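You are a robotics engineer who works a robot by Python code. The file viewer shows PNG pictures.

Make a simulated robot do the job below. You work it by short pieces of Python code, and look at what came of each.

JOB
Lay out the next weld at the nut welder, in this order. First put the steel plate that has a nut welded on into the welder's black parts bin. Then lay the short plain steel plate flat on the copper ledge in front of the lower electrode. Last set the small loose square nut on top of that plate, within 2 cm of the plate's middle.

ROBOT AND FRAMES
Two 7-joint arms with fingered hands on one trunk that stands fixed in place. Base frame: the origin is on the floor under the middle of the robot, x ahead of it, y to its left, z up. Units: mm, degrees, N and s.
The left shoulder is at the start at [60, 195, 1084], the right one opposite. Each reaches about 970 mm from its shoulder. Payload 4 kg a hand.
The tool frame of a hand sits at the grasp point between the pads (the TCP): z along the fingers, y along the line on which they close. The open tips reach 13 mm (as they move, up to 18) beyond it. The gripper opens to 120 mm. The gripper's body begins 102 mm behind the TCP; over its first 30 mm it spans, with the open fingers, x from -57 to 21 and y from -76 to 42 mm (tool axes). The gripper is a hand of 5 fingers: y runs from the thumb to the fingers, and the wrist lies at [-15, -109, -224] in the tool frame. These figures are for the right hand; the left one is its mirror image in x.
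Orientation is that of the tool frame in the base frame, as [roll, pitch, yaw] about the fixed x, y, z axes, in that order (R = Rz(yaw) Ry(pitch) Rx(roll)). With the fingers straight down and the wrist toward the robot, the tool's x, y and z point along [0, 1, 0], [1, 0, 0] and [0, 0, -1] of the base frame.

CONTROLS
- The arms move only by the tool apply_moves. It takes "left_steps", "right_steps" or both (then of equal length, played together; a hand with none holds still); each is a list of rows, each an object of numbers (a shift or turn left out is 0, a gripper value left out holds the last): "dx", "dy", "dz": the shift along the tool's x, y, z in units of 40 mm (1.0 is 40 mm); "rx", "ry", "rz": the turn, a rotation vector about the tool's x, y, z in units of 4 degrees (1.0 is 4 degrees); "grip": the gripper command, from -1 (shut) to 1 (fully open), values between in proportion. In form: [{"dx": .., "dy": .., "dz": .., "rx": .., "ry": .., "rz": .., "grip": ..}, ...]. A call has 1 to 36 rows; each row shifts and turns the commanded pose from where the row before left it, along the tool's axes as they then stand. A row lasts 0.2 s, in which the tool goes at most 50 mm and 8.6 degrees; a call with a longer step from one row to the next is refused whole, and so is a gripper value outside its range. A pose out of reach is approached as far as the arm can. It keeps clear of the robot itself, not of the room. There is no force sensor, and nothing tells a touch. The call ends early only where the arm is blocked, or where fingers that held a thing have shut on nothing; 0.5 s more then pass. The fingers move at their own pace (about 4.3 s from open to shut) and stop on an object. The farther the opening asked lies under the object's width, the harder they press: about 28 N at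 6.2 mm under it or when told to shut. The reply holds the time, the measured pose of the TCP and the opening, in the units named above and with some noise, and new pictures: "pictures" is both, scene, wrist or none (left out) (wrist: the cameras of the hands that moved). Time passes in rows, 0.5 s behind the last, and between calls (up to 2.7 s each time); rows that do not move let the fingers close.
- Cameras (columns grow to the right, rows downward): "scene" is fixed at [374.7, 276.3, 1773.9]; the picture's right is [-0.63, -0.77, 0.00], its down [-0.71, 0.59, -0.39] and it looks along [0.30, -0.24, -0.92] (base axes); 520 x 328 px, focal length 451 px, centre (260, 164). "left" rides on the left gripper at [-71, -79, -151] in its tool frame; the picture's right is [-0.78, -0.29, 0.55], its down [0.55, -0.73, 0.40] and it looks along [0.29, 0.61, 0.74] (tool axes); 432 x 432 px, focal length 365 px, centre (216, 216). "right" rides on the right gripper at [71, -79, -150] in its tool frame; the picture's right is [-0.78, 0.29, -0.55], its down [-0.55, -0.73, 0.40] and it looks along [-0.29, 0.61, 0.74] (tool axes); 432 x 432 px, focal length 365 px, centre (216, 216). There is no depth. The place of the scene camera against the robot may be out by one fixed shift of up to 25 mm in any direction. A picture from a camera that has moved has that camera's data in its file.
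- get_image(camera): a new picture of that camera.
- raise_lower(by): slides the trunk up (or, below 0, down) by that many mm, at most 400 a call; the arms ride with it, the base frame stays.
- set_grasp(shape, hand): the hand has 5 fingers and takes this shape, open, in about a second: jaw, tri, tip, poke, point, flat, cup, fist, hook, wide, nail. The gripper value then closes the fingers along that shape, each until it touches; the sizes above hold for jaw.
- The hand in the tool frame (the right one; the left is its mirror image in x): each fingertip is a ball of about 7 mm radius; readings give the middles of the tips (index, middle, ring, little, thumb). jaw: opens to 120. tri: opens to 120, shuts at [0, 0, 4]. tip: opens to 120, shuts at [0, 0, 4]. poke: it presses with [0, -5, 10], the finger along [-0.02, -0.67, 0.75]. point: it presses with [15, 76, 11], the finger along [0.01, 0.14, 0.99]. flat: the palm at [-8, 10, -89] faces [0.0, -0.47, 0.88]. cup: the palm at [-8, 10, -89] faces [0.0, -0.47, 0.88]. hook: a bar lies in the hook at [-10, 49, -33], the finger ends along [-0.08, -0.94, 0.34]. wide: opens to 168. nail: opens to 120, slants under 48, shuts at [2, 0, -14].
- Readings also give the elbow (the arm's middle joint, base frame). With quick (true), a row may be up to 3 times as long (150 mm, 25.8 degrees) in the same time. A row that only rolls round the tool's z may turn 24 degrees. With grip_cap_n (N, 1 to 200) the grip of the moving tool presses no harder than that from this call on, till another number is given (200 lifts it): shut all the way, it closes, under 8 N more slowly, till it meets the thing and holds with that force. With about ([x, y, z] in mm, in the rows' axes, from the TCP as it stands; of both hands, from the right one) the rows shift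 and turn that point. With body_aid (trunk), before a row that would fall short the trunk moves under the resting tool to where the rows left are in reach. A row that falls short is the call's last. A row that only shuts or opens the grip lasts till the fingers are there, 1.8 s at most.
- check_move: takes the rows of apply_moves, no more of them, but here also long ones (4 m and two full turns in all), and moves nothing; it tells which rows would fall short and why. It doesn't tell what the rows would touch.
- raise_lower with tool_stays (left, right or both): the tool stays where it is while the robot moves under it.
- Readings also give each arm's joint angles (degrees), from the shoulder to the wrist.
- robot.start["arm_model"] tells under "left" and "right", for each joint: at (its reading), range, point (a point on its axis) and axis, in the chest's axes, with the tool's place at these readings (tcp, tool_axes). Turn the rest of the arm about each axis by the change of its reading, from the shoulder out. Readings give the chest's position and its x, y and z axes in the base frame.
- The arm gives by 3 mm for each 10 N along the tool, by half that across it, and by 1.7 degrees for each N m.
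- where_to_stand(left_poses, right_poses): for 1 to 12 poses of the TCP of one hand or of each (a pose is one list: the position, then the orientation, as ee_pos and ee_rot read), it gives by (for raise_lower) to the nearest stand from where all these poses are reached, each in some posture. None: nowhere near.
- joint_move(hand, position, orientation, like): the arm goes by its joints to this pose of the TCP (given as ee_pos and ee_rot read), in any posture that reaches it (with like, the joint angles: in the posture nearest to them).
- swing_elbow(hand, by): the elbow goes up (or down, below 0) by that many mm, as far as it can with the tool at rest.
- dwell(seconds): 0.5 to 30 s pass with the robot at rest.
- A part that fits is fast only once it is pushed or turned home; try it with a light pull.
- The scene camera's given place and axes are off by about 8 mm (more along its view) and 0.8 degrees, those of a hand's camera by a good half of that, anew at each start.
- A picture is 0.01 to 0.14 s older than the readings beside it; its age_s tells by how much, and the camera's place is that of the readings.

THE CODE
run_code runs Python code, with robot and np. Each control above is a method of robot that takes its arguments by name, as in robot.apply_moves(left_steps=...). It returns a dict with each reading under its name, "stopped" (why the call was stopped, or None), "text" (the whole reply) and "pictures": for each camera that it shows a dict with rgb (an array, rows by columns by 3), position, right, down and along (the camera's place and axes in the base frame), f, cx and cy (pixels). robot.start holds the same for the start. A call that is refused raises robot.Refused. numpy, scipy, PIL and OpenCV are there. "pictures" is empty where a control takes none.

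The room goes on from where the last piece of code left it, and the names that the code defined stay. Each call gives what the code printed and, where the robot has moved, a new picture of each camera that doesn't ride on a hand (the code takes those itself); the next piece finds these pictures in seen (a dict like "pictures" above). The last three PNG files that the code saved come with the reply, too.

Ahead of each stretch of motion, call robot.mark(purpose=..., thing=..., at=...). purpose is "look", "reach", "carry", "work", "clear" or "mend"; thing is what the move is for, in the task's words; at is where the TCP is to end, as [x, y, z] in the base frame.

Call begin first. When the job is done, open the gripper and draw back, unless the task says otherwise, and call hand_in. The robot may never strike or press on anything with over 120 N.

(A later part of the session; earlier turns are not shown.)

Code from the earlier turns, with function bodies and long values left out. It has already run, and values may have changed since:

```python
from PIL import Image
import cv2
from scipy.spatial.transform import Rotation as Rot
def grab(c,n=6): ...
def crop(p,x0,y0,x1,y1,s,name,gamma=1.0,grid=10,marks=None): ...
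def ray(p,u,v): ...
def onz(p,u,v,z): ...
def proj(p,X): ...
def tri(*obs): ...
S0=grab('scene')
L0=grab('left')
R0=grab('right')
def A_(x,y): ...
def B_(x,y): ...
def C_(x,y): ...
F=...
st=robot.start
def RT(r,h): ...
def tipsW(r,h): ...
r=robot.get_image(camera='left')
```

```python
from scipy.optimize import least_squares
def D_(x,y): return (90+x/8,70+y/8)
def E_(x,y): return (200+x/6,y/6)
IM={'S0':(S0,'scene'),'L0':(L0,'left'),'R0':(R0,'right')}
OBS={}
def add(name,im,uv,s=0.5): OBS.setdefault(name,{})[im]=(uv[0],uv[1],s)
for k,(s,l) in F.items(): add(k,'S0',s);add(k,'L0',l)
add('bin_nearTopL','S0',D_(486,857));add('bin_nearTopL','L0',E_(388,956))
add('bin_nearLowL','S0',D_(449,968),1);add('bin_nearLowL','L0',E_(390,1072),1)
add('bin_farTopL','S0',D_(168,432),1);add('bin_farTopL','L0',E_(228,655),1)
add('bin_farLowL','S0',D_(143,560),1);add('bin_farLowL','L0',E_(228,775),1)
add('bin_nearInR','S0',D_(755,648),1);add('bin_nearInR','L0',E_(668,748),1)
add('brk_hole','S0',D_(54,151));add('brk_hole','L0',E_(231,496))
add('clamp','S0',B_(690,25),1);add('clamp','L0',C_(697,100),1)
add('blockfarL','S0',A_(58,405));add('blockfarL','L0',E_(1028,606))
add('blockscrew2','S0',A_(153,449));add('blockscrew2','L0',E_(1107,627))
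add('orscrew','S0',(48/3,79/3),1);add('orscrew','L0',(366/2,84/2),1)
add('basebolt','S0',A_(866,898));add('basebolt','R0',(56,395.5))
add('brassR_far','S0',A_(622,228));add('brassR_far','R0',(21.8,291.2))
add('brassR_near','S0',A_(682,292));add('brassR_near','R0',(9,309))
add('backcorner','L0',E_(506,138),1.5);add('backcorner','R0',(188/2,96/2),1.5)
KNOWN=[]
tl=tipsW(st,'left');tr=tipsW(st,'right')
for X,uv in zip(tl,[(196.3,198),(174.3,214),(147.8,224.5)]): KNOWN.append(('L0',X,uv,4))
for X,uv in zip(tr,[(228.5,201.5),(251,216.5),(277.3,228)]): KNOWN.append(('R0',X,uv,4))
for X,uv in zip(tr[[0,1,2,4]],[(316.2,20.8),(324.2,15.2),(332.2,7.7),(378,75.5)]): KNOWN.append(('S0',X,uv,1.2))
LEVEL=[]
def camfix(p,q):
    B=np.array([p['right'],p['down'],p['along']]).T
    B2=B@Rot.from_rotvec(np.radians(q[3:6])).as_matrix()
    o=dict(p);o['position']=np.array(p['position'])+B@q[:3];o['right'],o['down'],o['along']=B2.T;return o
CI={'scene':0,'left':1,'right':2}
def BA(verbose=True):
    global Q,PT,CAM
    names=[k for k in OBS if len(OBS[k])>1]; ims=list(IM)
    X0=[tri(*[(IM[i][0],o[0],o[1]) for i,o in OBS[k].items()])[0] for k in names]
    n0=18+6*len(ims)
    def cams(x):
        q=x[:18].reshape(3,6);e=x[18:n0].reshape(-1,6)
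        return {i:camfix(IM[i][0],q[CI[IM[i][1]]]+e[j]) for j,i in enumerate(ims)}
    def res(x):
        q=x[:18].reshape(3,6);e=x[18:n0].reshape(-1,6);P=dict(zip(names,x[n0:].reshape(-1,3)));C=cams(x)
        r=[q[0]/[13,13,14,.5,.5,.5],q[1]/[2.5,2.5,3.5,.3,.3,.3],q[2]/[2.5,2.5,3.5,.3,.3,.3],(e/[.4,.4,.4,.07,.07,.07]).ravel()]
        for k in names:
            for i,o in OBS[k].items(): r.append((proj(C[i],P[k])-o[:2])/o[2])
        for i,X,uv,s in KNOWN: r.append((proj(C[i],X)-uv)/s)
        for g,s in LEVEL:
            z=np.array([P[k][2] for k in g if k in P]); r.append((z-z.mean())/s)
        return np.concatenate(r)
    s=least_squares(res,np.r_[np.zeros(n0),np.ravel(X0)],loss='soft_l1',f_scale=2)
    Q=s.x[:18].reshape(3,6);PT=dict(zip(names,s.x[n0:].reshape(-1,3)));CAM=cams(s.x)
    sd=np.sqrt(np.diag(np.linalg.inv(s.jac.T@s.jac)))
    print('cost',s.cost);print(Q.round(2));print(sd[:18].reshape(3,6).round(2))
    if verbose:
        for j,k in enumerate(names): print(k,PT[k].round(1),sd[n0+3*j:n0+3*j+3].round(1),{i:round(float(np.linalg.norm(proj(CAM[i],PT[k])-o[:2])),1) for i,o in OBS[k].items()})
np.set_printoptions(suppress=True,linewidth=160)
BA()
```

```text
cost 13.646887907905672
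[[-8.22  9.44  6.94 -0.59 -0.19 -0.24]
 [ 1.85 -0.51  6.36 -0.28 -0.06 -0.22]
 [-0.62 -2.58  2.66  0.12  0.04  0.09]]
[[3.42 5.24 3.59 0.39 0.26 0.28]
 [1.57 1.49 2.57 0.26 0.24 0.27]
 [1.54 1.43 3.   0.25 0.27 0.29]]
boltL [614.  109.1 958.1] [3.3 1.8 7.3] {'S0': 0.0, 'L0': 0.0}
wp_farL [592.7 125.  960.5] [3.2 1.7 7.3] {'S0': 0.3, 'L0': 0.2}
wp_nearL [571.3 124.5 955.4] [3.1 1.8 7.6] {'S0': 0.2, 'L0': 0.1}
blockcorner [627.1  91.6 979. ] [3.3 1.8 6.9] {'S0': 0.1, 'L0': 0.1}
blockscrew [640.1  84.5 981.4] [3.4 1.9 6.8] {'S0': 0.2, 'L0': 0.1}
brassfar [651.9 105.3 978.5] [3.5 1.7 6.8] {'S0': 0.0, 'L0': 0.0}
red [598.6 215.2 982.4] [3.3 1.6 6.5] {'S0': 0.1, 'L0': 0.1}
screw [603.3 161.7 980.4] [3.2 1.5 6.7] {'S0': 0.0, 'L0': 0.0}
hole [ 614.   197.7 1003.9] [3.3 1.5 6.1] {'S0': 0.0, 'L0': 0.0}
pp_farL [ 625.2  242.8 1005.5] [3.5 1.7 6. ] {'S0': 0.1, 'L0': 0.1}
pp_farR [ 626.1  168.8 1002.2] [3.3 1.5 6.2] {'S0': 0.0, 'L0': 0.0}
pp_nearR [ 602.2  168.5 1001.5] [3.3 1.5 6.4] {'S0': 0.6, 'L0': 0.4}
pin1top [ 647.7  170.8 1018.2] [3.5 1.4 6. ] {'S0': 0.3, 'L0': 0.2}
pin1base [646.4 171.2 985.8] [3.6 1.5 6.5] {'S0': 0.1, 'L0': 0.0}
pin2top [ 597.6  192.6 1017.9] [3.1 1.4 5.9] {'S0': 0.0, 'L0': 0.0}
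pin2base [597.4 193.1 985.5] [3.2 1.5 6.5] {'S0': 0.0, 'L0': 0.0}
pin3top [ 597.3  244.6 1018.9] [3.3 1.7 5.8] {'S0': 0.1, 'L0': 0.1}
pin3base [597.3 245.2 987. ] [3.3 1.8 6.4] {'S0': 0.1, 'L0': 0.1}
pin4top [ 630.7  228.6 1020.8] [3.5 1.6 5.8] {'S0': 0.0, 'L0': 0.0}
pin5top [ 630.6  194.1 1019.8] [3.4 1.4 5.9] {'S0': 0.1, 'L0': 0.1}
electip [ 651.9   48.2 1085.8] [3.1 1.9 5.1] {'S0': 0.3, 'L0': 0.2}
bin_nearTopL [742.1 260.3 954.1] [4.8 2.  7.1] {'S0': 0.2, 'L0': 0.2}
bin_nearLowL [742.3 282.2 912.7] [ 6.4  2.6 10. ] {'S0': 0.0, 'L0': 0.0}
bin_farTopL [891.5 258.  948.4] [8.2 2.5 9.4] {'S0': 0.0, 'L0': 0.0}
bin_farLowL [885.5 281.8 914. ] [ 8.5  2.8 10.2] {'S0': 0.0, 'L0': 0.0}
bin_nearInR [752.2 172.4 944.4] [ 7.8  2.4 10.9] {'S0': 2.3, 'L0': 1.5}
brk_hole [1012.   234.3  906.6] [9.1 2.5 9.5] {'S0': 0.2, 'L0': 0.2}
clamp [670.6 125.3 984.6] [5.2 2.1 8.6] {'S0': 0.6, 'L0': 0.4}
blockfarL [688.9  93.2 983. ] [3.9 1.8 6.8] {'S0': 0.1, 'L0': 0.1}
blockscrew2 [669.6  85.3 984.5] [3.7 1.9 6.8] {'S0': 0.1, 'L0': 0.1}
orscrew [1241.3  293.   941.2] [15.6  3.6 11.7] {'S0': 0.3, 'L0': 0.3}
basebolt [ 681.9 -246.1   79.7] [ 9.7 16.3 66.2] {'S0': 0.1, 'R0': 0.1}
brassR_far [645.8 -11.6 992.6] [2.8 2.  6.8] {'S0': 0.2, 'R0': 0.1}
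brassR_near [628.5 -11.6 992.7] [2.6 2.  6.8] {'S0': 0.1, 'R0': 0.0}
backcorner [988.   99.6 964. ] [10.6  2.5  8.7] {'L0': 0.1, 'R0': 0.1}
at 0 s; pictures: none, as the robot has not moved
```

```python
LEVEL=[(['pin1base','pin2base','pin3base'],1),(['pin1top','pin2top','pin3top'],1),(['pp_farL','pp_farR','pp_nearR','hole'],1),(['brassfar','brassR_far','brassR_near'],2),(['blockcorner','blockfarL','blockscrew','blockscrew2'],1),(['wp_farL','wp_nearL'],1)]
BA()
def ortho(p,z,x0,x1,y0,y1,s,name,gamma=0.8,step=10,marks=None):
    # picture: up=+x, left=+y
    H=int((x1-x0)*s);W=int((y1-y0)*s)
    xs=x1-(np.arange(H)+.5)/s;ys=y1-(np.arange(W)+.5)/s
    X=np.stack([np.repeat(xs[:,None],W,1),np.repeat(ys[None],H,0),np.full((H,W),float(z))],-1)-p['position']
    d=X@p['along'];u=p['cx']+p['f']*(X@p['right'])/d-.5;v=p['cy']+p['f']*(X@p['down'])/d-.5
    a=cv2.remap(p['rgb'],u.astype(np.float32),v.astype(np.float32),cv2.INTER_CUBIC)
    a=np.ascontiguousarray((255*(a/255.)**gamma).astype(np.uint8))
    for x in range(int(np.ceil(x0/step))*step,x1,step):
        Y=int((x1-x)*s);cv2.putText(a,str(x),(2,Y+4),0,0.4,(0,255,0),1)
        for y in range(int(np.ceil(y0/step))*step,y1,step): cv2.circle(a,(int((y1-y)*s),Y),1,(0,255,0),-1)
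    for y in range(int(np.ceil(y0/step))*step,y1,step): cv2.putText(a,str(y),(int((y1-y)*s)-10,12),0,0.4,(0,255,0),1)
    if marks is not None:
        for m in marks: cv2.drawMarker(a,(int((y1-m[1])*s),int((x1-m[0])*s)),(0,255,255),cv2.MARKER_CROSS,14,1)
    if name: Image.fromarray(a).save(name)
    return a
ortho(CAM['S0'],962,540,720,-60,170,6,'a.png')
ortho(CAM['L0'],1005,560,680,130,280,8,'b.png')
ortho(CAM['S0'],1005,560,680,130,280,8,'c.png')
```

```text
cost 16.656800107582757
[[-7.97  7.72  7.59 -0.73 -0.21 -0.26]
 [ 1.52 -0.76  6.59 -0.28 -0.11 -0.33]
 [-0.28 -1.94  3.46  0.15  0.15 -0.02]]
[[3.42 5.33 3.58 0.4  0.26 0.28]
 [1.58 1.48 2.57 0.26 0.23 0.28]
 [1.55 1.36 3.08 0.25 0.27 0.28]]
boltL [612.1 110.5 963.3] [3.2 1.7 6.8] {'S0': 0.0, 'L0': 0.0}
wp_farL [592.  125.9 963.4] [2.9 1.6 6.4] {'S0': 0.3, 'L0': 0.2}
wp_nearL [568.7 126.1 963.1] [2.7 1.6 6.4] {'S0': 0.3, 'L0': 0.2}
blockcorner [623.7  93.7 986.4] [2.8 1.5 5.8] {'S0': 0.4, 'L0': 0.3}
blockscrew [637.8  86.3 986.6] [2.9 1.5 5.8] {'S0': 0.2, 'L0': 0.1}
brassfar [648.7 107.2 985.2] [3.1 1.4 5.7] {'S0': 0.3, 'L0': 0.2}
red [597.2 215.6 986.3] [3.2 1.7 6.2] {'S0': 0.1, 'L0': 0.1}
screw [601.7 162.5 984.8] [3.1 1.5 6.3] {'S0': 0.0, 'L0': 0.0}
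hole [ 612.8  198.2 1007.2] [3.  1.5 5.4] {'S0': 0.1, 'L0': 0.0}
pp_farL [ 624.6  243.  1007.3] [3.2 1.8 5.4] {'S0': 0.2, 'L0': 0.2}
pp_farR [ 624.   169.7 1007. ] [3.  1.4 5.4] {'S0': 0.1, 'L0': 0.1}
pp_nearR [ 599.9  169.4 1007. ] [2.8 1.4 5.4] {'S0': 0.6, 'L0': 0.4}
pin1top [ 646.1  171.5 1021.8] [3.2 1.4 5.2] {'S0': 0.3, 'L0': 0.2}
pin1base [644.5 172.  990. ] [3.2 1.5 5.6] {'S0': 0.0, 'L0': 0.0}
pin2top [ 596.2  193.1 1021.7] [2.9 1.4 5.2] {'S0': 0.0, 'L0': 0.0}
pin2base [595.8 193.7 990. ] [2.9 1.5 5.6] {'S0': 0.1, 'L0': 0.1}
pin3top [ 596.3  244.7 1021.8] [3.  1.8 5.2] {'S0': 0.1, 'L0': 0.0}
pin3base [596.3 245.3 990.1] [3.1 1.9 5.6] {'S0': 0.1, 'L0': 0.1}
pin4top [ 629.3  228.9 1024. ] [3.4 1.6 5.5] {'S0': 0.0, 'L0': 0.0}
pin5top [ 629.2  194.6 1023.2] [3.3 1.4 5.6] {'S0': 0.1, 'L0': 0.0}
electip [ 650.5   49.8 1088.8] [3.  1.7 4.9] {'S0': 0.1, 'L0': 0.1}
bin_nearTopL [739.9 260.6 958. ] [4.7 2.  6.7] {'S0': 0.1, 'L0': 0.1}
bin_nearLowL [740.  282.3 916.9] [6.3 2.7 9.6] {'S0': 0.1, 'L0': 0.1}
bin_farTopL [888.  258.5 952.6] [7.9 2.5 8.9] {'S0': 0.0, 'L0': 0.0}
bin_farLowL [881.9 282.1 918.5] [8.2 2.8 9.7] {'S0': 0.0, 'L0': 0.0}
bin_nearInR [749.4 173.3 949.1] [ 7.6  2.3 10.5] {'S0': 2.3, 'L0': 1.5}
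brk_hole [1006.9  235.1  911.8] [8.5 2.4 8.7] {'S0': 0.2, 'L0': 0.2}
clamp [668.5 126.5 988.9] [5.1 2.  8.2] {'S0': 0.6, 'L0': 0.4}
blockfarL [687.1  94.5 986.8] [3.3 1.5 5.8] {'S0': 0.2, 'L0': 0.1}
blockscrew2 [668.8  86.4 986.9] [3.1 1.6 5.8] {'S0': 0.3, 'L0': 0.2}
orscrew [1233.7  293.5  946.5] [14.6  3.6 11. ] {'S0': 0.3, 'L0': 0.4}
basebolt [ 688.3 -258.5   33.6] [ 9.9 16.5 68.8] {'S0': 0.1, 'R0': 0.1}
brassR_far [647.8 -13.2 986.4] [2.6 1.8 5.8] {'S0': 0.2, 'R0': 0.1}
brassR_near [630.2 -13.2 986.5] [2.4 1.8 5.8] {'S0': 0.1, 'R0': 0.1}
backcorner [992.7  99.4 960.8] [10.6  2.6  8.7] {'L0': 0.9, 'R0': 0.7}
at 0 s; pictures: a.png, b.png, c.png
```

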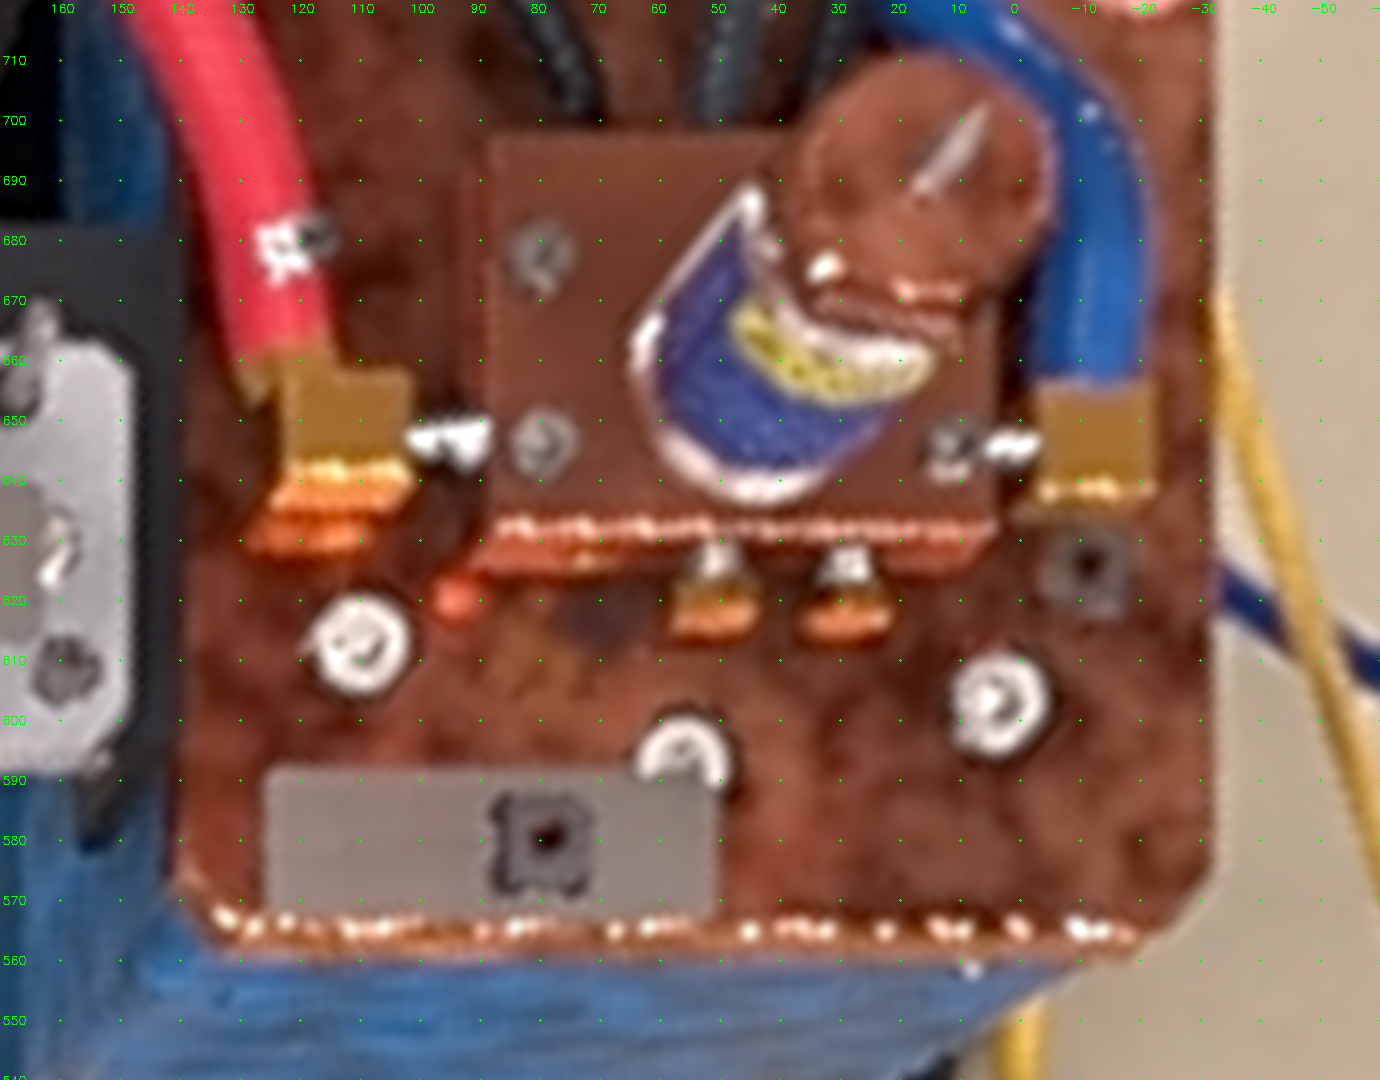

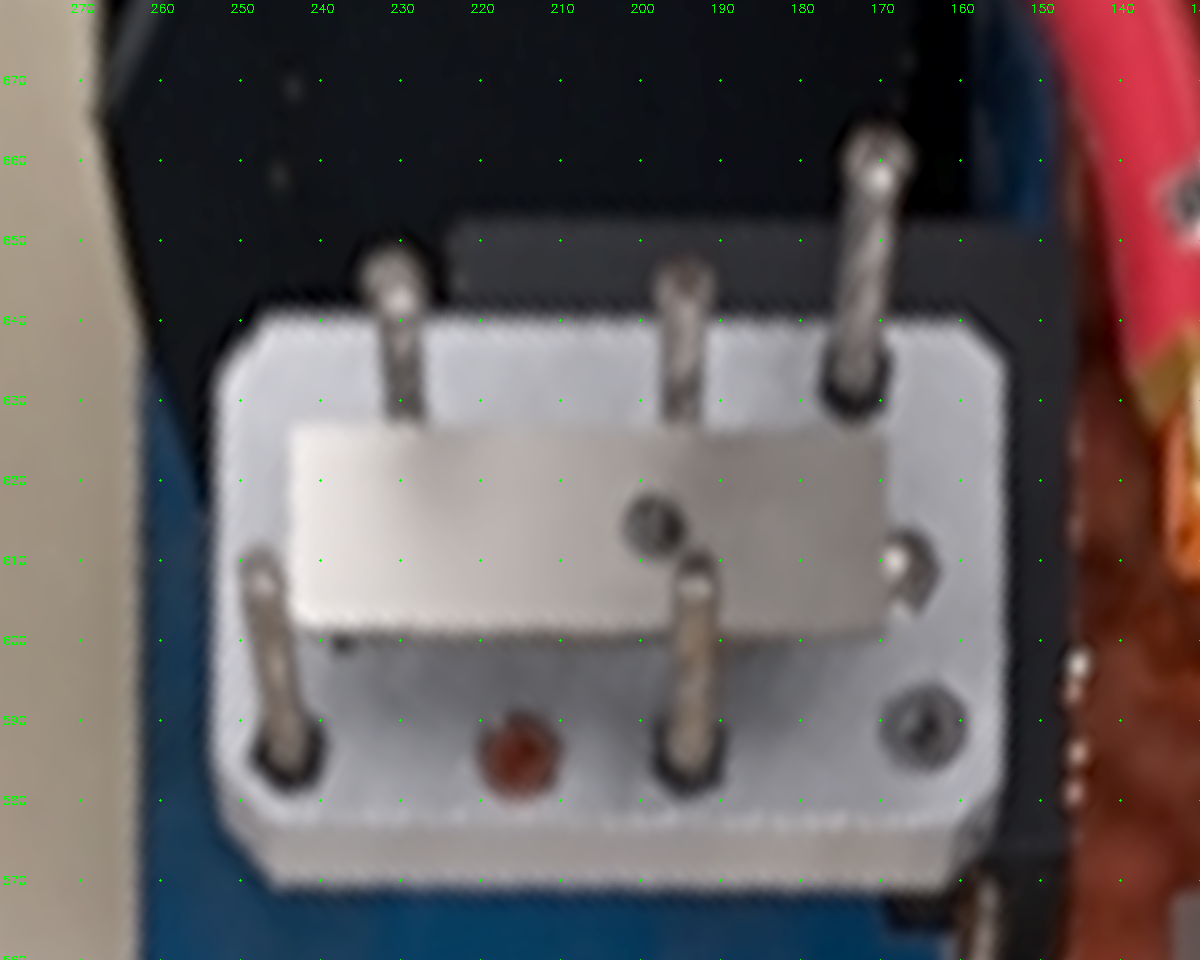

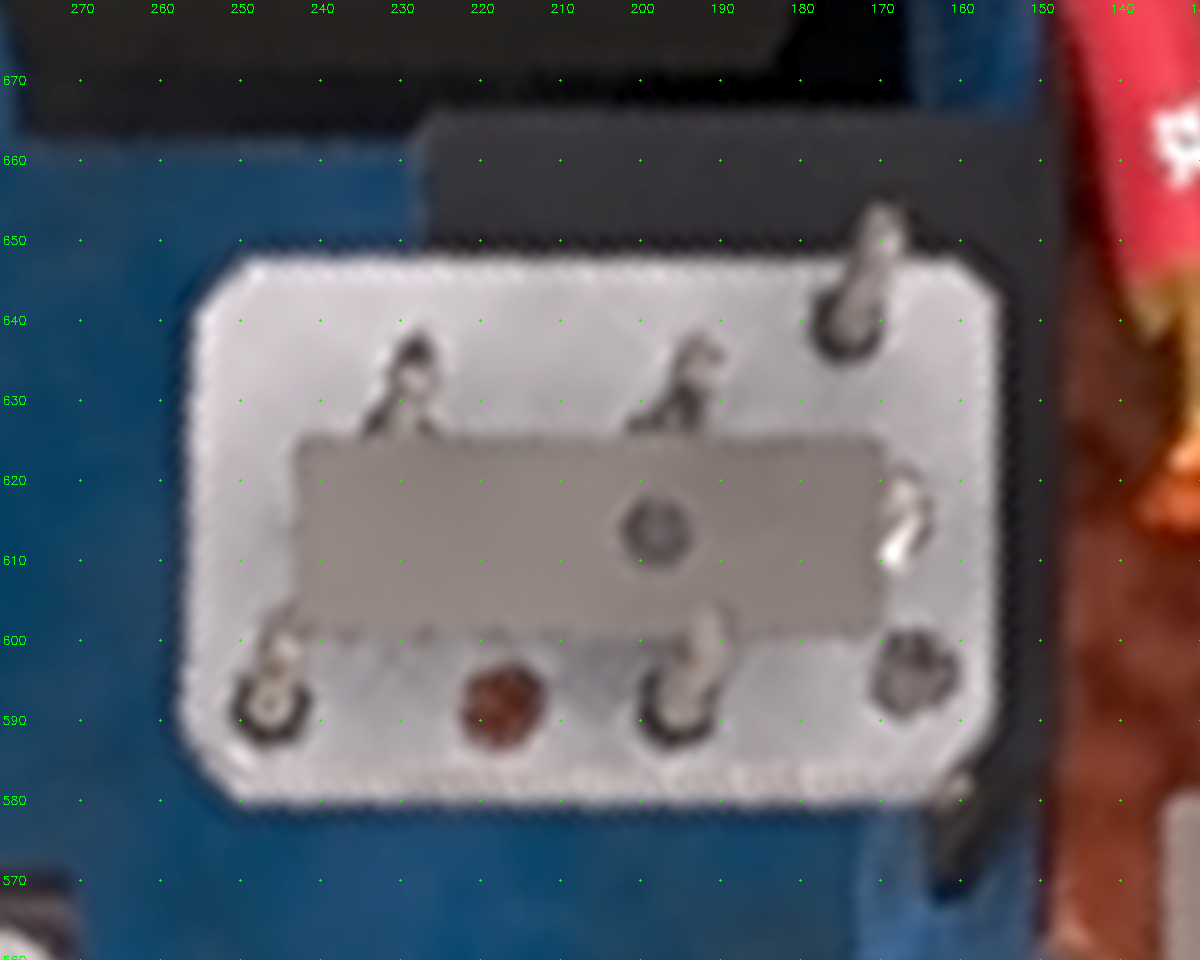

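```python
from scipy.interpolate import PchipInterpolator
from scipy.spatial.transform import Slerp
def Rd(yaw=90,pitch=0,roll=180): return Rot.from_euler('xyz',[roll,pitch,yaw],degrees=True).as_matrix()
CUR={h:RT(st,h) for h in ('left','right')}
LAST=st
def G(mm): return float(np.clip(mm/60-1,-1,1))
def plan(h,wps,R1=None,step=30,rstep=6,grip=None,n=None,start=None,ease=True,rspan=(0,1)):
    R0_,t0=start or CUR[h]; R1=R0_ if R1 is None else R1
    P=np.array([t0]+[np.array(w,float) for w in wps]); d=np.r_[0,np.cumsum(np.maximum(np.linalg.norm(np.diff(P,axis=0),axis=1),1e-6))]
    f=PchipInterpolator(d/d[-1],P,axis=0)
    ang=np.degrees(Rot.from_matrix(R0_.T@R1).magnitude())/(rspan[1]-rspan[0])
    k=1.25 if ease else 1
    n=n or max(1,int(np.ceil(k*max(d[-1]/step,ang/rstep))))
    u=np.arange(1,n+1)/n
    if ease: u=0.5*u+0.5*(3*u**2-2*u**3)
    sl=Slerp([0,1],Rot.from_matrix([R0_,R1]));rows=[];R,t=R0_,t0
    for s in u:
        s=min(s,1);t2=f(s);R2=sl(np.clip((s-rspan[0])/(rspan[1]-rspan[0]),0,1)).as_matrix()
        dd=R.T@(t2-t)/40;rv=np.degrees(Rot.from_matrix(R.T@R2).as_rotvec())/4
        row=dict(zip(['dx','dy','dz','rx','ry','rz'],map(float,np.r_[dd,rv])))
        if grip is not None: row['grip']=grip
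        rows.append(row);R,t=R2,t2
    return rows,(R,t)
def show(r,h):
    print('t',r['time_s'],'stopped',r['stopped'])
    for k in ('ee_pos','ee_rot','opening','fingertips','joint angles','elbow'): print(' ',k,r[h+'_'+k])
    print('  chest',r['chest position'],'cmd',CUR[h][1].round(1))
def run(h,rows,end,**kw):
    global LAST
    r=robot.apply_moves(**{h+'_steps':rows},**kw);LAST=r
    CUR[h]=end if not r['stopped'] else RT(r,h)
    show(r,h)
    if r['stopped']: print(r['text'])
    return r
def go(h,wps,R1=None,kw={},**k):
    rows,end=plan(h,wps,R1,**k);return run(h,rows,end,**kw)
C=CAM['S0']
for z in (1100,1120,1140,1200,1250,1300): print(z,(proj(C,[650.5,50,z])*3).round())
for nm,uv in (('holderFLbot',(783,168)),('holderFLtop',(778,90)),('holderFRbot',(935,62))):
    for z in (1250,1300,1350): print(nm,onz(C,uv[0]/3,uv[1]/3,z).round())
print('bin bottom corner',[onz(C,*D_(570,1085),z).round() for z in (900,880,860,840,820)])
print('bin bottom corner R',[onz(C,*D_(890,800),z).round() for z in (900,880,860,840,820)])
print('bin far floor line',[onz(C,*D_(500,512),z).round() for z in (900,880,860,840,820)])
print(robot.where_to_stand(left_poses=[[580,82,955,180,0,90],[812,215,870,180,0,90],[612,211,1005,180,0,90]],right_poses=[[620,-10,955,180,0,90],[620,-10,955,180,0,45],[620,-10,955,180,0,180]])['text'])
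rows,end=plan('left',[[500,170,1130],[570,85,1035],[580,82,960]],Rd())
print(robot.check_move(left_steps=rows)['text'])
crop(S0,90,0,330,130,6,'a.png',0.6)
```

```text
1100 [800. 336.]
1120 [801. 318.]
1140 [801. 300.]
1200 [803. 237.]
1250 [804. 177.]
1300 [806. 106.]
holderFLbot [ 660.   54. 1250.]
holderFLbot [ 633.   77. 1300.]
holderFLbot [ 605.   99. 1350.]
holderFLtop [ 695.   29. 1250.]
holderFLtop [ 664.   54. 1300.]
holderFLtop [ 633.   79. 1350.]
holderFRbot [ 661.  -38. 1250.]
holderFRbot [ 633.   -7. 1300.]
holderFRbot [ 606.   25. 1350.]
bin bottom corner [array([702., 276., 900.]), array([710., 276., 880.]), array([717., 276., 860.]), array([725., 276., 840.]), array([733., 275., 820.])]
bin bottom corner R [array([714., 169., 900.]), array([721., 166., 880.]), array([729., 164., 860.]), array([737., 161., 840.]), array([745., 158., 820.])]
bin far floor line [array([845., 201., 900.]), array([856., 199., 880.]), array([867., 197., 860.]), array([878., 195., 840.]), array([889., 193., 820.])]
by: 0.0
every row is in reach
left fingertips at the last pose, as now bent (base frame): [[646.0, 75.0, 956.0], [646.0, 92.0, 956.0], [647.0, 109.0, 961.0], [648.0, 124.0, 979.0], [512.0, 81.0, 959.0]]
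at 0 s; pictures: scene, a.png
```

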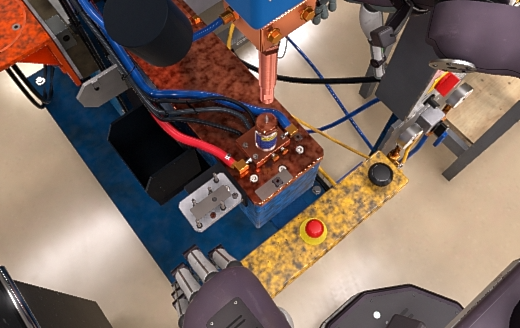

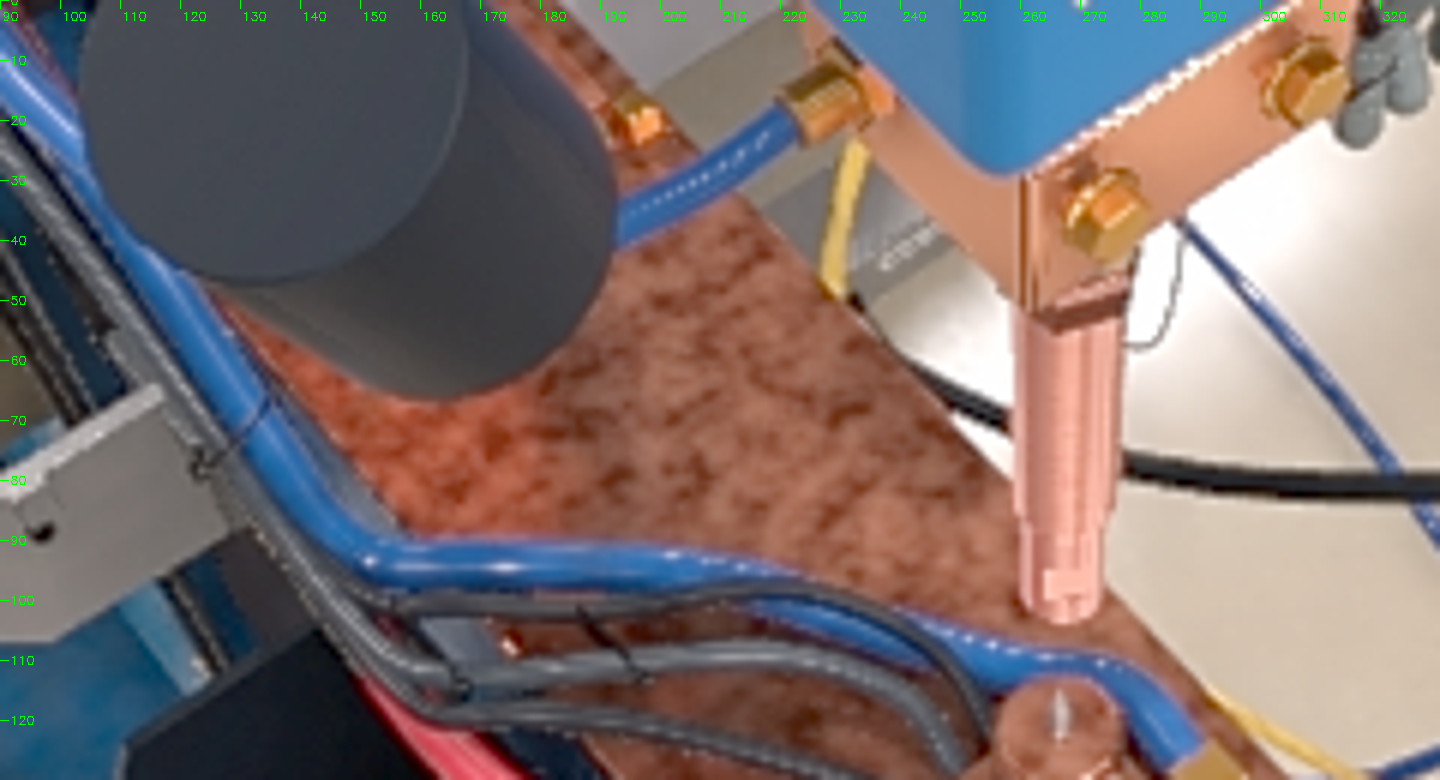

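```python
robot.mark(purpose='reach',thing='steel plate with the nut welded on',at=[580,82,955])
r=robot.set_grasp(shape='nail',hand='left');show(r,'left')
r=go('left',[[505,165,1120]],Rd(),step=30,grip=G(30))
L1=grab('left');rL1=r
Image.fromarray(L1['rgb']).resize((1296,1296),Image.BICUBIC).save('a.png')
```

```text
t 0.9 stopped None
  ee_pos [408.1, 271.9, 1258.5]
  ee_rot [-179.8, 0.0, 90.0]
  opening 120.1
  fingertips [[0.0, 66.5, 4.8], [8.4, -6.3, -54.1], [23.4, -11.1, -60.2], [38.3, -11.0, -66.6], [0.7, -67.1, 0.6]]
  joint angles [14.5, -26.3, 25.5, 112.4, -14.4, 58.0, 9.2]
  elbow [-58.0, 264.7, 1410.8]
  chest [1.4, 0.6, 1082.5] cmd [ 408.4  271.5 1258.2]
t 3.8 stopped None
  ee_pos [502.6, 164.7, 1119.7]
  ee_rot [-179.8, 0.0, 90.0]
  opening 30.5
  fingertips [[-0.8, 22.2, -13.9], [9.0, -7.2, -56.3], [23.6, -10.0, -66.2], [37.1, -11.6, -72.8], [0.6, -23.3, -13.5]]
  joint angles [26.4, -7.9, 47.8, 127.4, -42.6, 35.6, 46.4]
  elbow [50.6, 284.2, 1425.6]
  chest [1.8, 0.4, 1082.5] cmd [ 505.  165. 1120.]
at 4 s; pictures: scene, a.png
```

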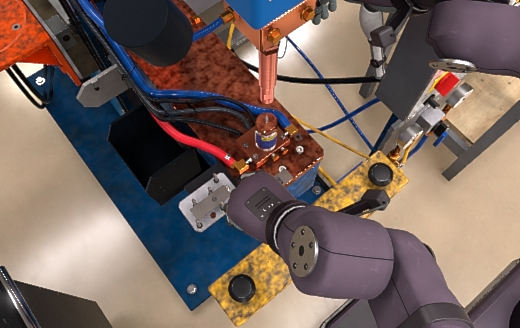

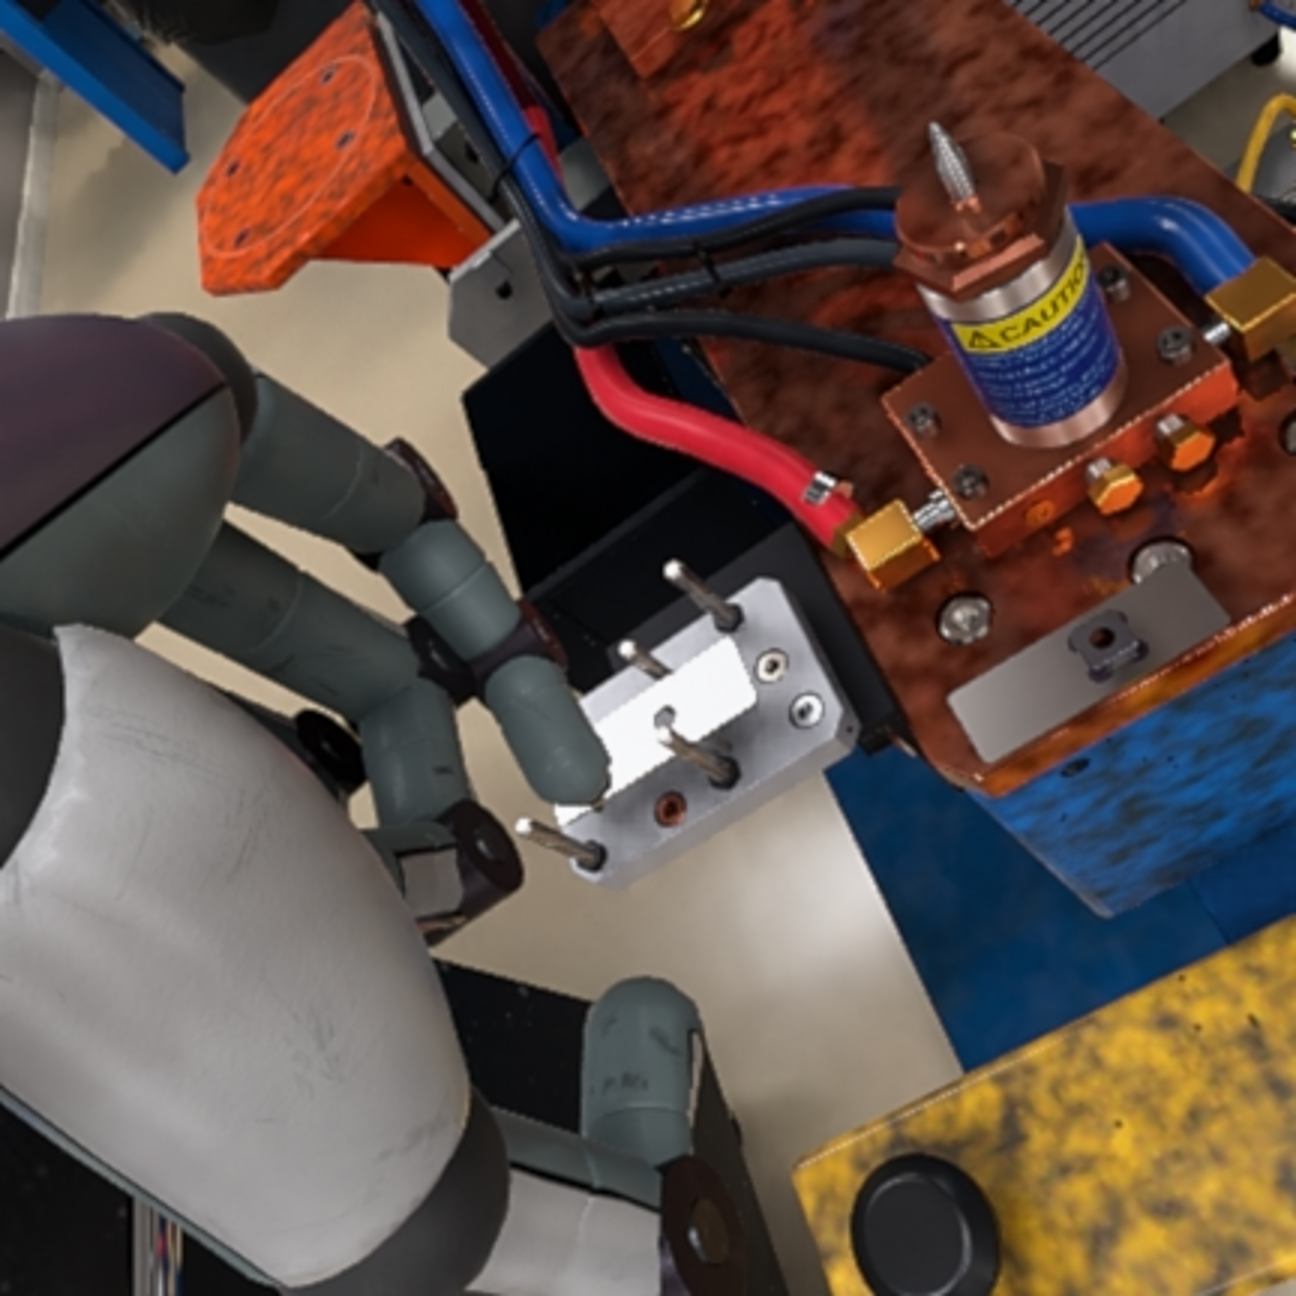

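```python
crop(L1,270,70,432,280,7,'a.png',0.75)
crop(L1,160,175,300,305,9,'b.png',0.9)
crop(L1,60,0,340,200,5,'c.png',0.5)
print(L1['position'])
```

```text
[ 424.6   93.1 1269.5]
at 4 s; pictures: a.png, b.png, c.png
```

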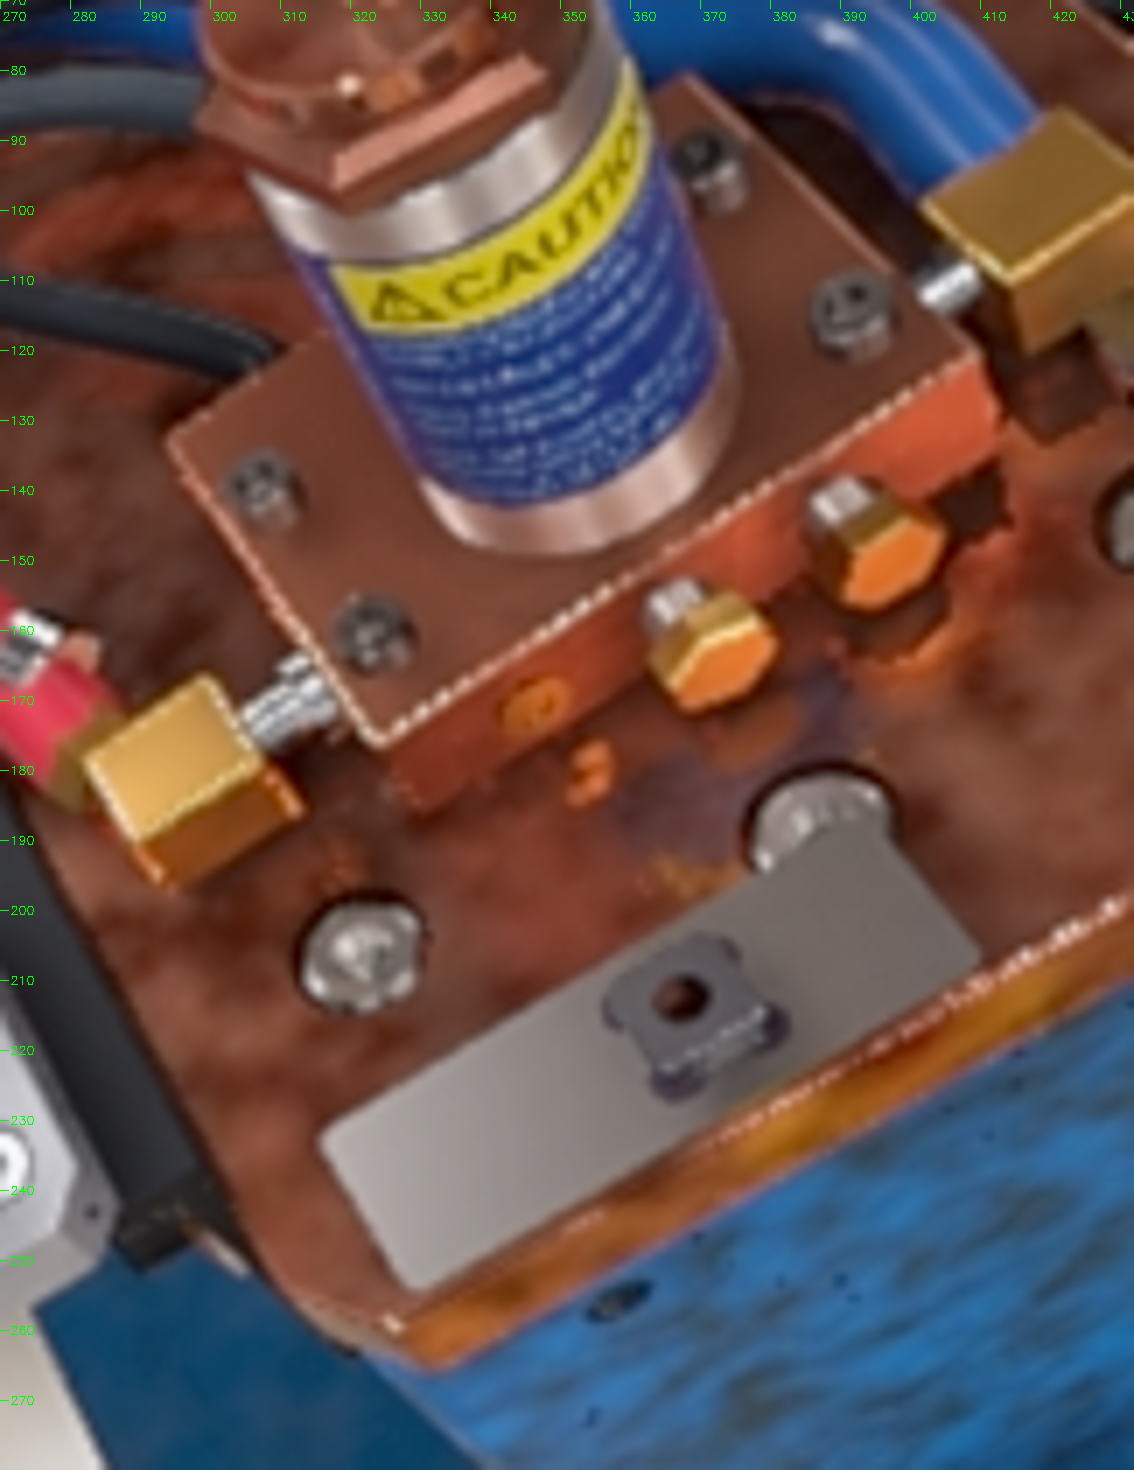

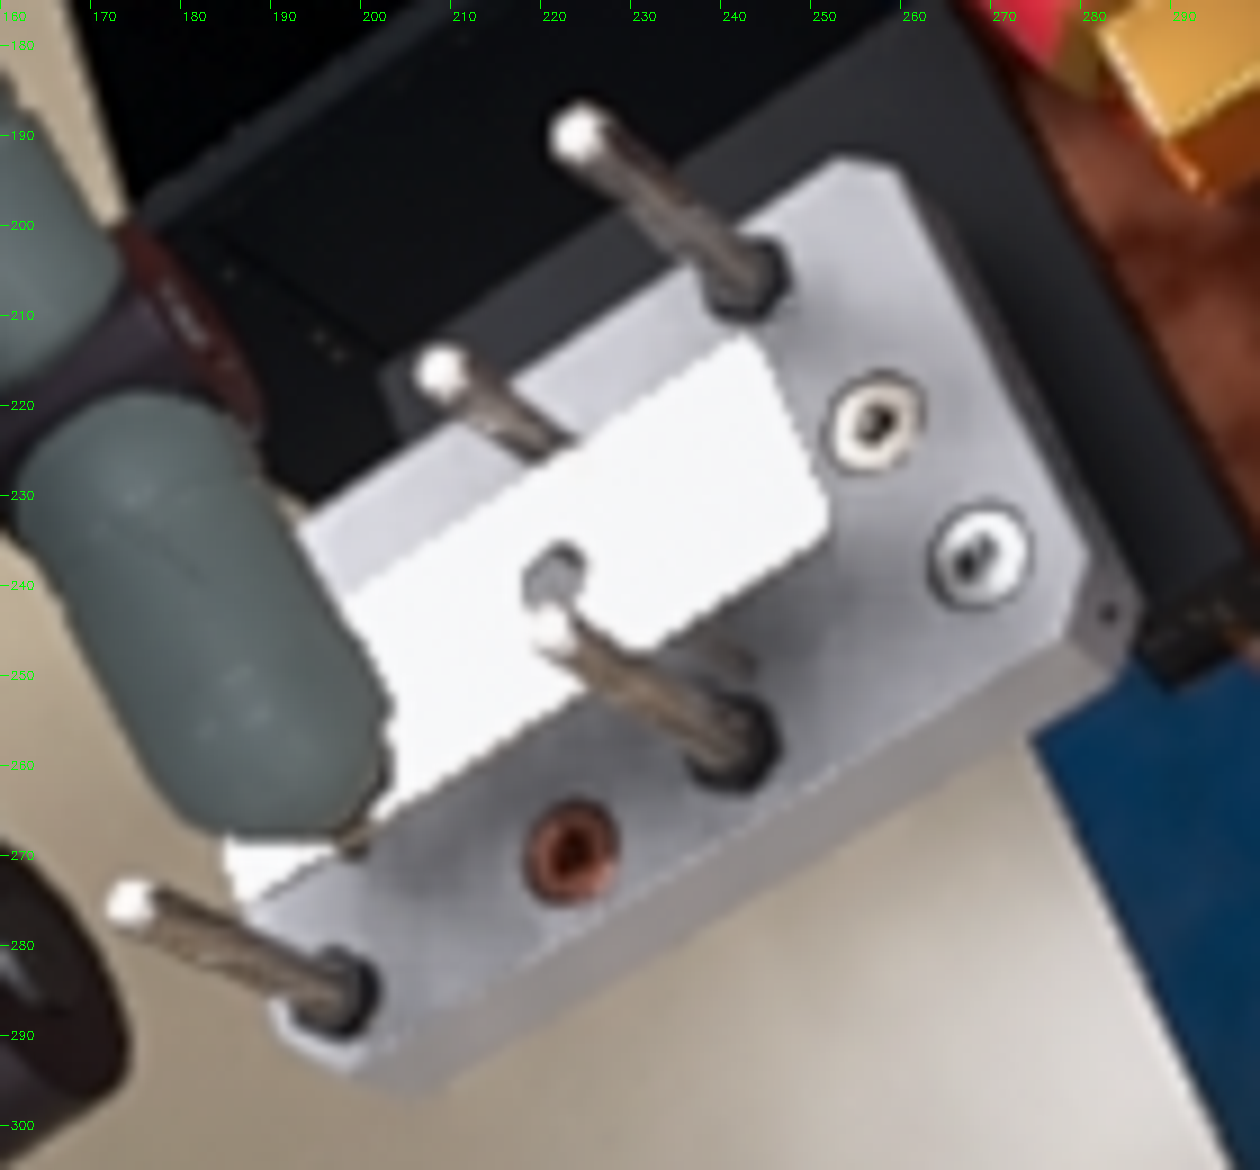

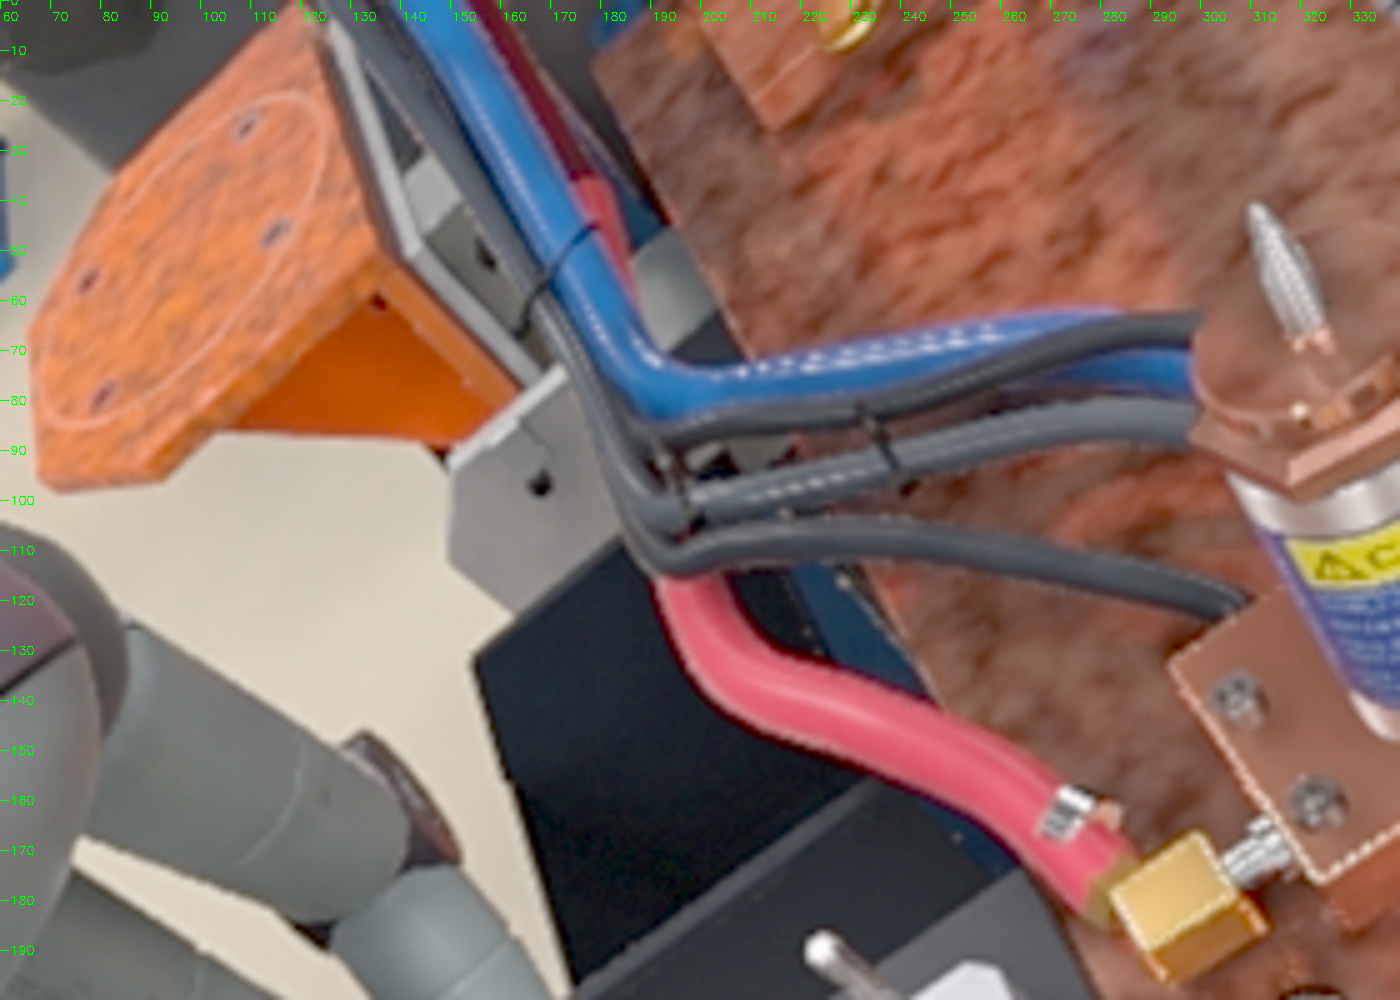

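```python
IM['L1']=(L1,'left')
a=lambda x,y:(270+x/7,70+y/7);b=lambda x,y:(160+x/9,175+y/9);c=lambda x,y:(60+x/5,y/5)
for k,uv in {'wp_farL':a(316,1133),'wp_nearL':a(410,1296),'wp_farR':a(872,812),'wp_nearR':a(988,960),'wnut':a(682,997),'blockcorner':a(378,745),'blockfarL':a(164,440),'blockscrew':a(372,630),'blockscrew2':a(261,485),'brassfar':a(210,673),'brassR_far':a(1063,105),'brassR_nearL':a(1008,279),'blockcornerR':a(976,356),
 'red':b(572,852),'screw':b(980,556),'hole':b(554,575),'pp_farR':b(748,331),'pp_nearR':b(838,530),'pin1top':b(580,133),'pin1base':b(746,277),'pin2top':b(556,628),'pin2base':b(733,742),'pin3top':b(131,903),'pin3base':b(335,992),'pin5top':b(441,369),
 'electip':c(1253,203),'brk_hole':c(540,483),'orscrew':c(275,234),'bin_farTopL':c(472,660)}.items(): add(k,'L1',uv,0.6)
add('wp_farR','S0',A_(557,688));add('wp_nearR','S0',A_(632,775));add('wnut','S0',A_(477,809));add('blockcornerR','S0',A_(598,396));add('brassR_nearL','S0',A_(605,345))
LEVEL[-1]=(['wp_farL','wp_nearL','wp_farR','wp_nearR'],0.5)
for k in ('pin1top','pin2top','pin3top','pin5top','pin1base','pin2base','pin3base'):
    for i in OBS[k]: OBS[k][i]=OBS[k][i][:2]+(0.9,)
BA()
t1=tipsW(rL1,'left')
crop(L1,150,215,260,400,7,'a.png',0.6,marks=[proj(CAM['L1'],X) for X in t1[[0,4]]])
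ortho(CAM['L1'],PT['wp_farL'][2],550,660,-20,150,8,'b.png')
```

```text
cost 27.92344314165112
[[-8.    8.4   9.87 -0.62 -0.19 -0.25]
 [ 1.18  0.42  7.5  -0.1  -0.01 -0.54]
 [-0.16 -1.89  3.83  0.18  0.19 -0.02]]
[[3.05 4.22 2.94 0.31 0.23 0.26]
 [1.33 1.18 2.2  0.21 0.2  0.23]
 [1.56 1.27 2.83 0.23 0.27 0.27]]
boltL [612.2 109.8 965.6] [2.7 1.5 4.6] {'S0': 0.1, 'L0': 0.0}
wp_farL [591.2 125.8 968.7] [2.  1.2 3.2] {'S0': 0.2, 'L0': 0.4, 'L1': 0.6}
wp_nearL [566.8 126.2 968.6] [1.9 1.3 3.2] {'S0': 1.1, 'L0': 0.2, 'L1': 0.8}
blockcorner [623.4  93.2 988.5] [2.  1.2 3.2] {'S0': 0.5, 'L0': 0.1, 'L1': 0.5}
blockscrew [637.9  85.8 989. ] [2.1 1.1 3.2] {'S0': 0.1, 'L0': 0.2, 'L1': 0.2}
brassfar [649.9 105.9 985.5] [2.3 1.2 3.4] {'S0': 0.2, 'L0': 0.2, 'L1': 0.4}
red [597.9 214.5 986.8] [2.2 1.4 3.1] {'S0': 0.1, 'L0': 0.1, 'L1': 0.1}
screw [601.8 161.7 986.7] [2.1 1.3 3.2] {'S0': 0.1, 'L0': 0.1, 'L1': 0.0}
hole [ 613.7  197.2 1007.5] [2.1 1.3 2.8] {'S0': 0.2, 'L0': 0.1, 'L1': 0.1}
pp_farL [ 625.3  242.  1007.6] [2.4 1.4 3. ] {'S0': 0.3, 'L0': 0.3}
pp_farR [ 625.4  168.5 1007.2] [2.1 1.2 2.9] {'S0': 0.3, 'L0': 0.3, 'L1': 0.6}
pp_nearR [ 600.5  168.4 1007.1] [2.  1.2 2.9] {'S0': 0.6, 'L0': 0.5, 'L1': 0.5}
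pin1top [ 645.5  170.9 1024.2] [2.4 1.3 2.9] {'S0': 0.3, 'L0': 0.2, 'L1': 0.0}
pin1base [645.6 170.9 990. ] [2.4 1.4 3.2] {'S0': 0.2, 'L0': 0.2, 'L1': 0.1}
pin2top [ 596.1  192.2 1024.2] [2.2 1.4 2.9] {'S0': 0.1, 'L0': 0.4, 'L1': 0.3}
pin2base [596.9 192.5 989.9] [2.2 1.4 3.2] {'S0': 0.2, 'L0': 0.2, 'L1': 0.2}
pin3top [ 596.1  243.9 1024.4] [2.3 1.6 2.9] {'S0': 0.2, 'L0': 0.5, 'L1': 0.4}
pin3base [597.  244.3 990. ] [2.4 1.7 3.1] {'S0': 0.1, 'L0': 0.3, 'L1': 0.2}
pin4top [ 629.5  227.9 1025.2] [2.7 1.4 3.9] {'S0': 0.1, 'L0': 0.1}
pin5top [ 629.5  193.7 1024.8] [2.6 1.4 3.4] {'S0': 0.2, 'L0': 0.3, 'L1': 0.3}
electip [ 648.8   50.8 1093. ] [2.1 1.1 2.8] {'S0': 0.2, 'L0': 0.5, 'L1': 0.4}
bin_nearTopL [739.6 259.2 959.7] [3.6 1.6 4.7] {'S0': 0.1, 'L0': 0.1}
bin_nearLowL [739.9 280.8 918.6] [5.5 2.2 7.9] {'S0': 0.2, 'L0': 0.2}
bin_farTopL [884.4 257.5 957.6] [4.6 2.1 4.4] {'S0': 0.4, 'L0': 0.4, 'L1': 0.1}
bin_farLowL [880.8 280.6 921.1] [6.8 2.3 7.9] {'S0': 0.1, 'L0': 0.0}
bin_nearInR [748.6 172.4 952. ] [7.1 2.2 9.2] {'S0': 2.4, 'L0': 1.6}
brk_hole [1004.7  233.7  915.5] [5.2 2.1 4.9] {'S0': 0.3, 'L0': 0.2, 'L1': 0.1}
clamp [668.2 125.9 991.3] [4.6 1.9 6.8] {'S0': 0.6, 'L0': 0.4}
blockfarL [686.9  93.8 988.9] [2.3 1.2 3.2] {'S0': 0.1, 'L0': 0.3, 'L1': 0.3}
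blockscrew2 [668.6  86.2 989.6] [2.2 1.2 3.2] {'S0': 0.4, 'L0': 0.2, 'L1': 0.4}
orscrew [1229.2  292.5  950.4] [8.3 3.1 5.7] {'S0': 0.6, 'L0': 0.2, 'L1': 0.2}
basebolt [ 688.4 -257.    45.9] [ 8.6 13.4 53.7] {'S0': 0.1, 'R0': 0.1}
brassR_far [648.3 -13.6 986.2] [2.  1.4 3.5] {'S0': 0.4, 'R0': 0.0, 'L1': 0.2}
brassR_near [630.6 -13.6 986.9] [1.9 1.4 3.8] {'S0': 0.2, 'R0': 0.1}
backcorner [990.8  98.4 963.6] [10.1  2.5  7.8] {'L0': 1.4, 'R0': 1.0}
wp_farR [589.5  51.3 968.7] [1.8 1.2 3.2] {'L1': 0.3, 'S0': 0.4}
wp_nearR [566.1  52.  968.6] [1.7 1.2 3.2] {'L1': 0.1, 'S0': 0.2}
wnut [577.7  81.1 976.3] [2.2 1.2 4.3] {'L1': 0.0, 'S0': 0.0}
brassR_nearL [632.4   4.  984.5] [2.5 1.6 4.2] {'L1': 0.0, 'S0': 0.1}
blockcornerR [624.5  12.9 986.1] [2.5 1.5 4.3] {'L1': 0.1, 'S0': 0.2}
at 4 s; pictures: a.png, b.png
```

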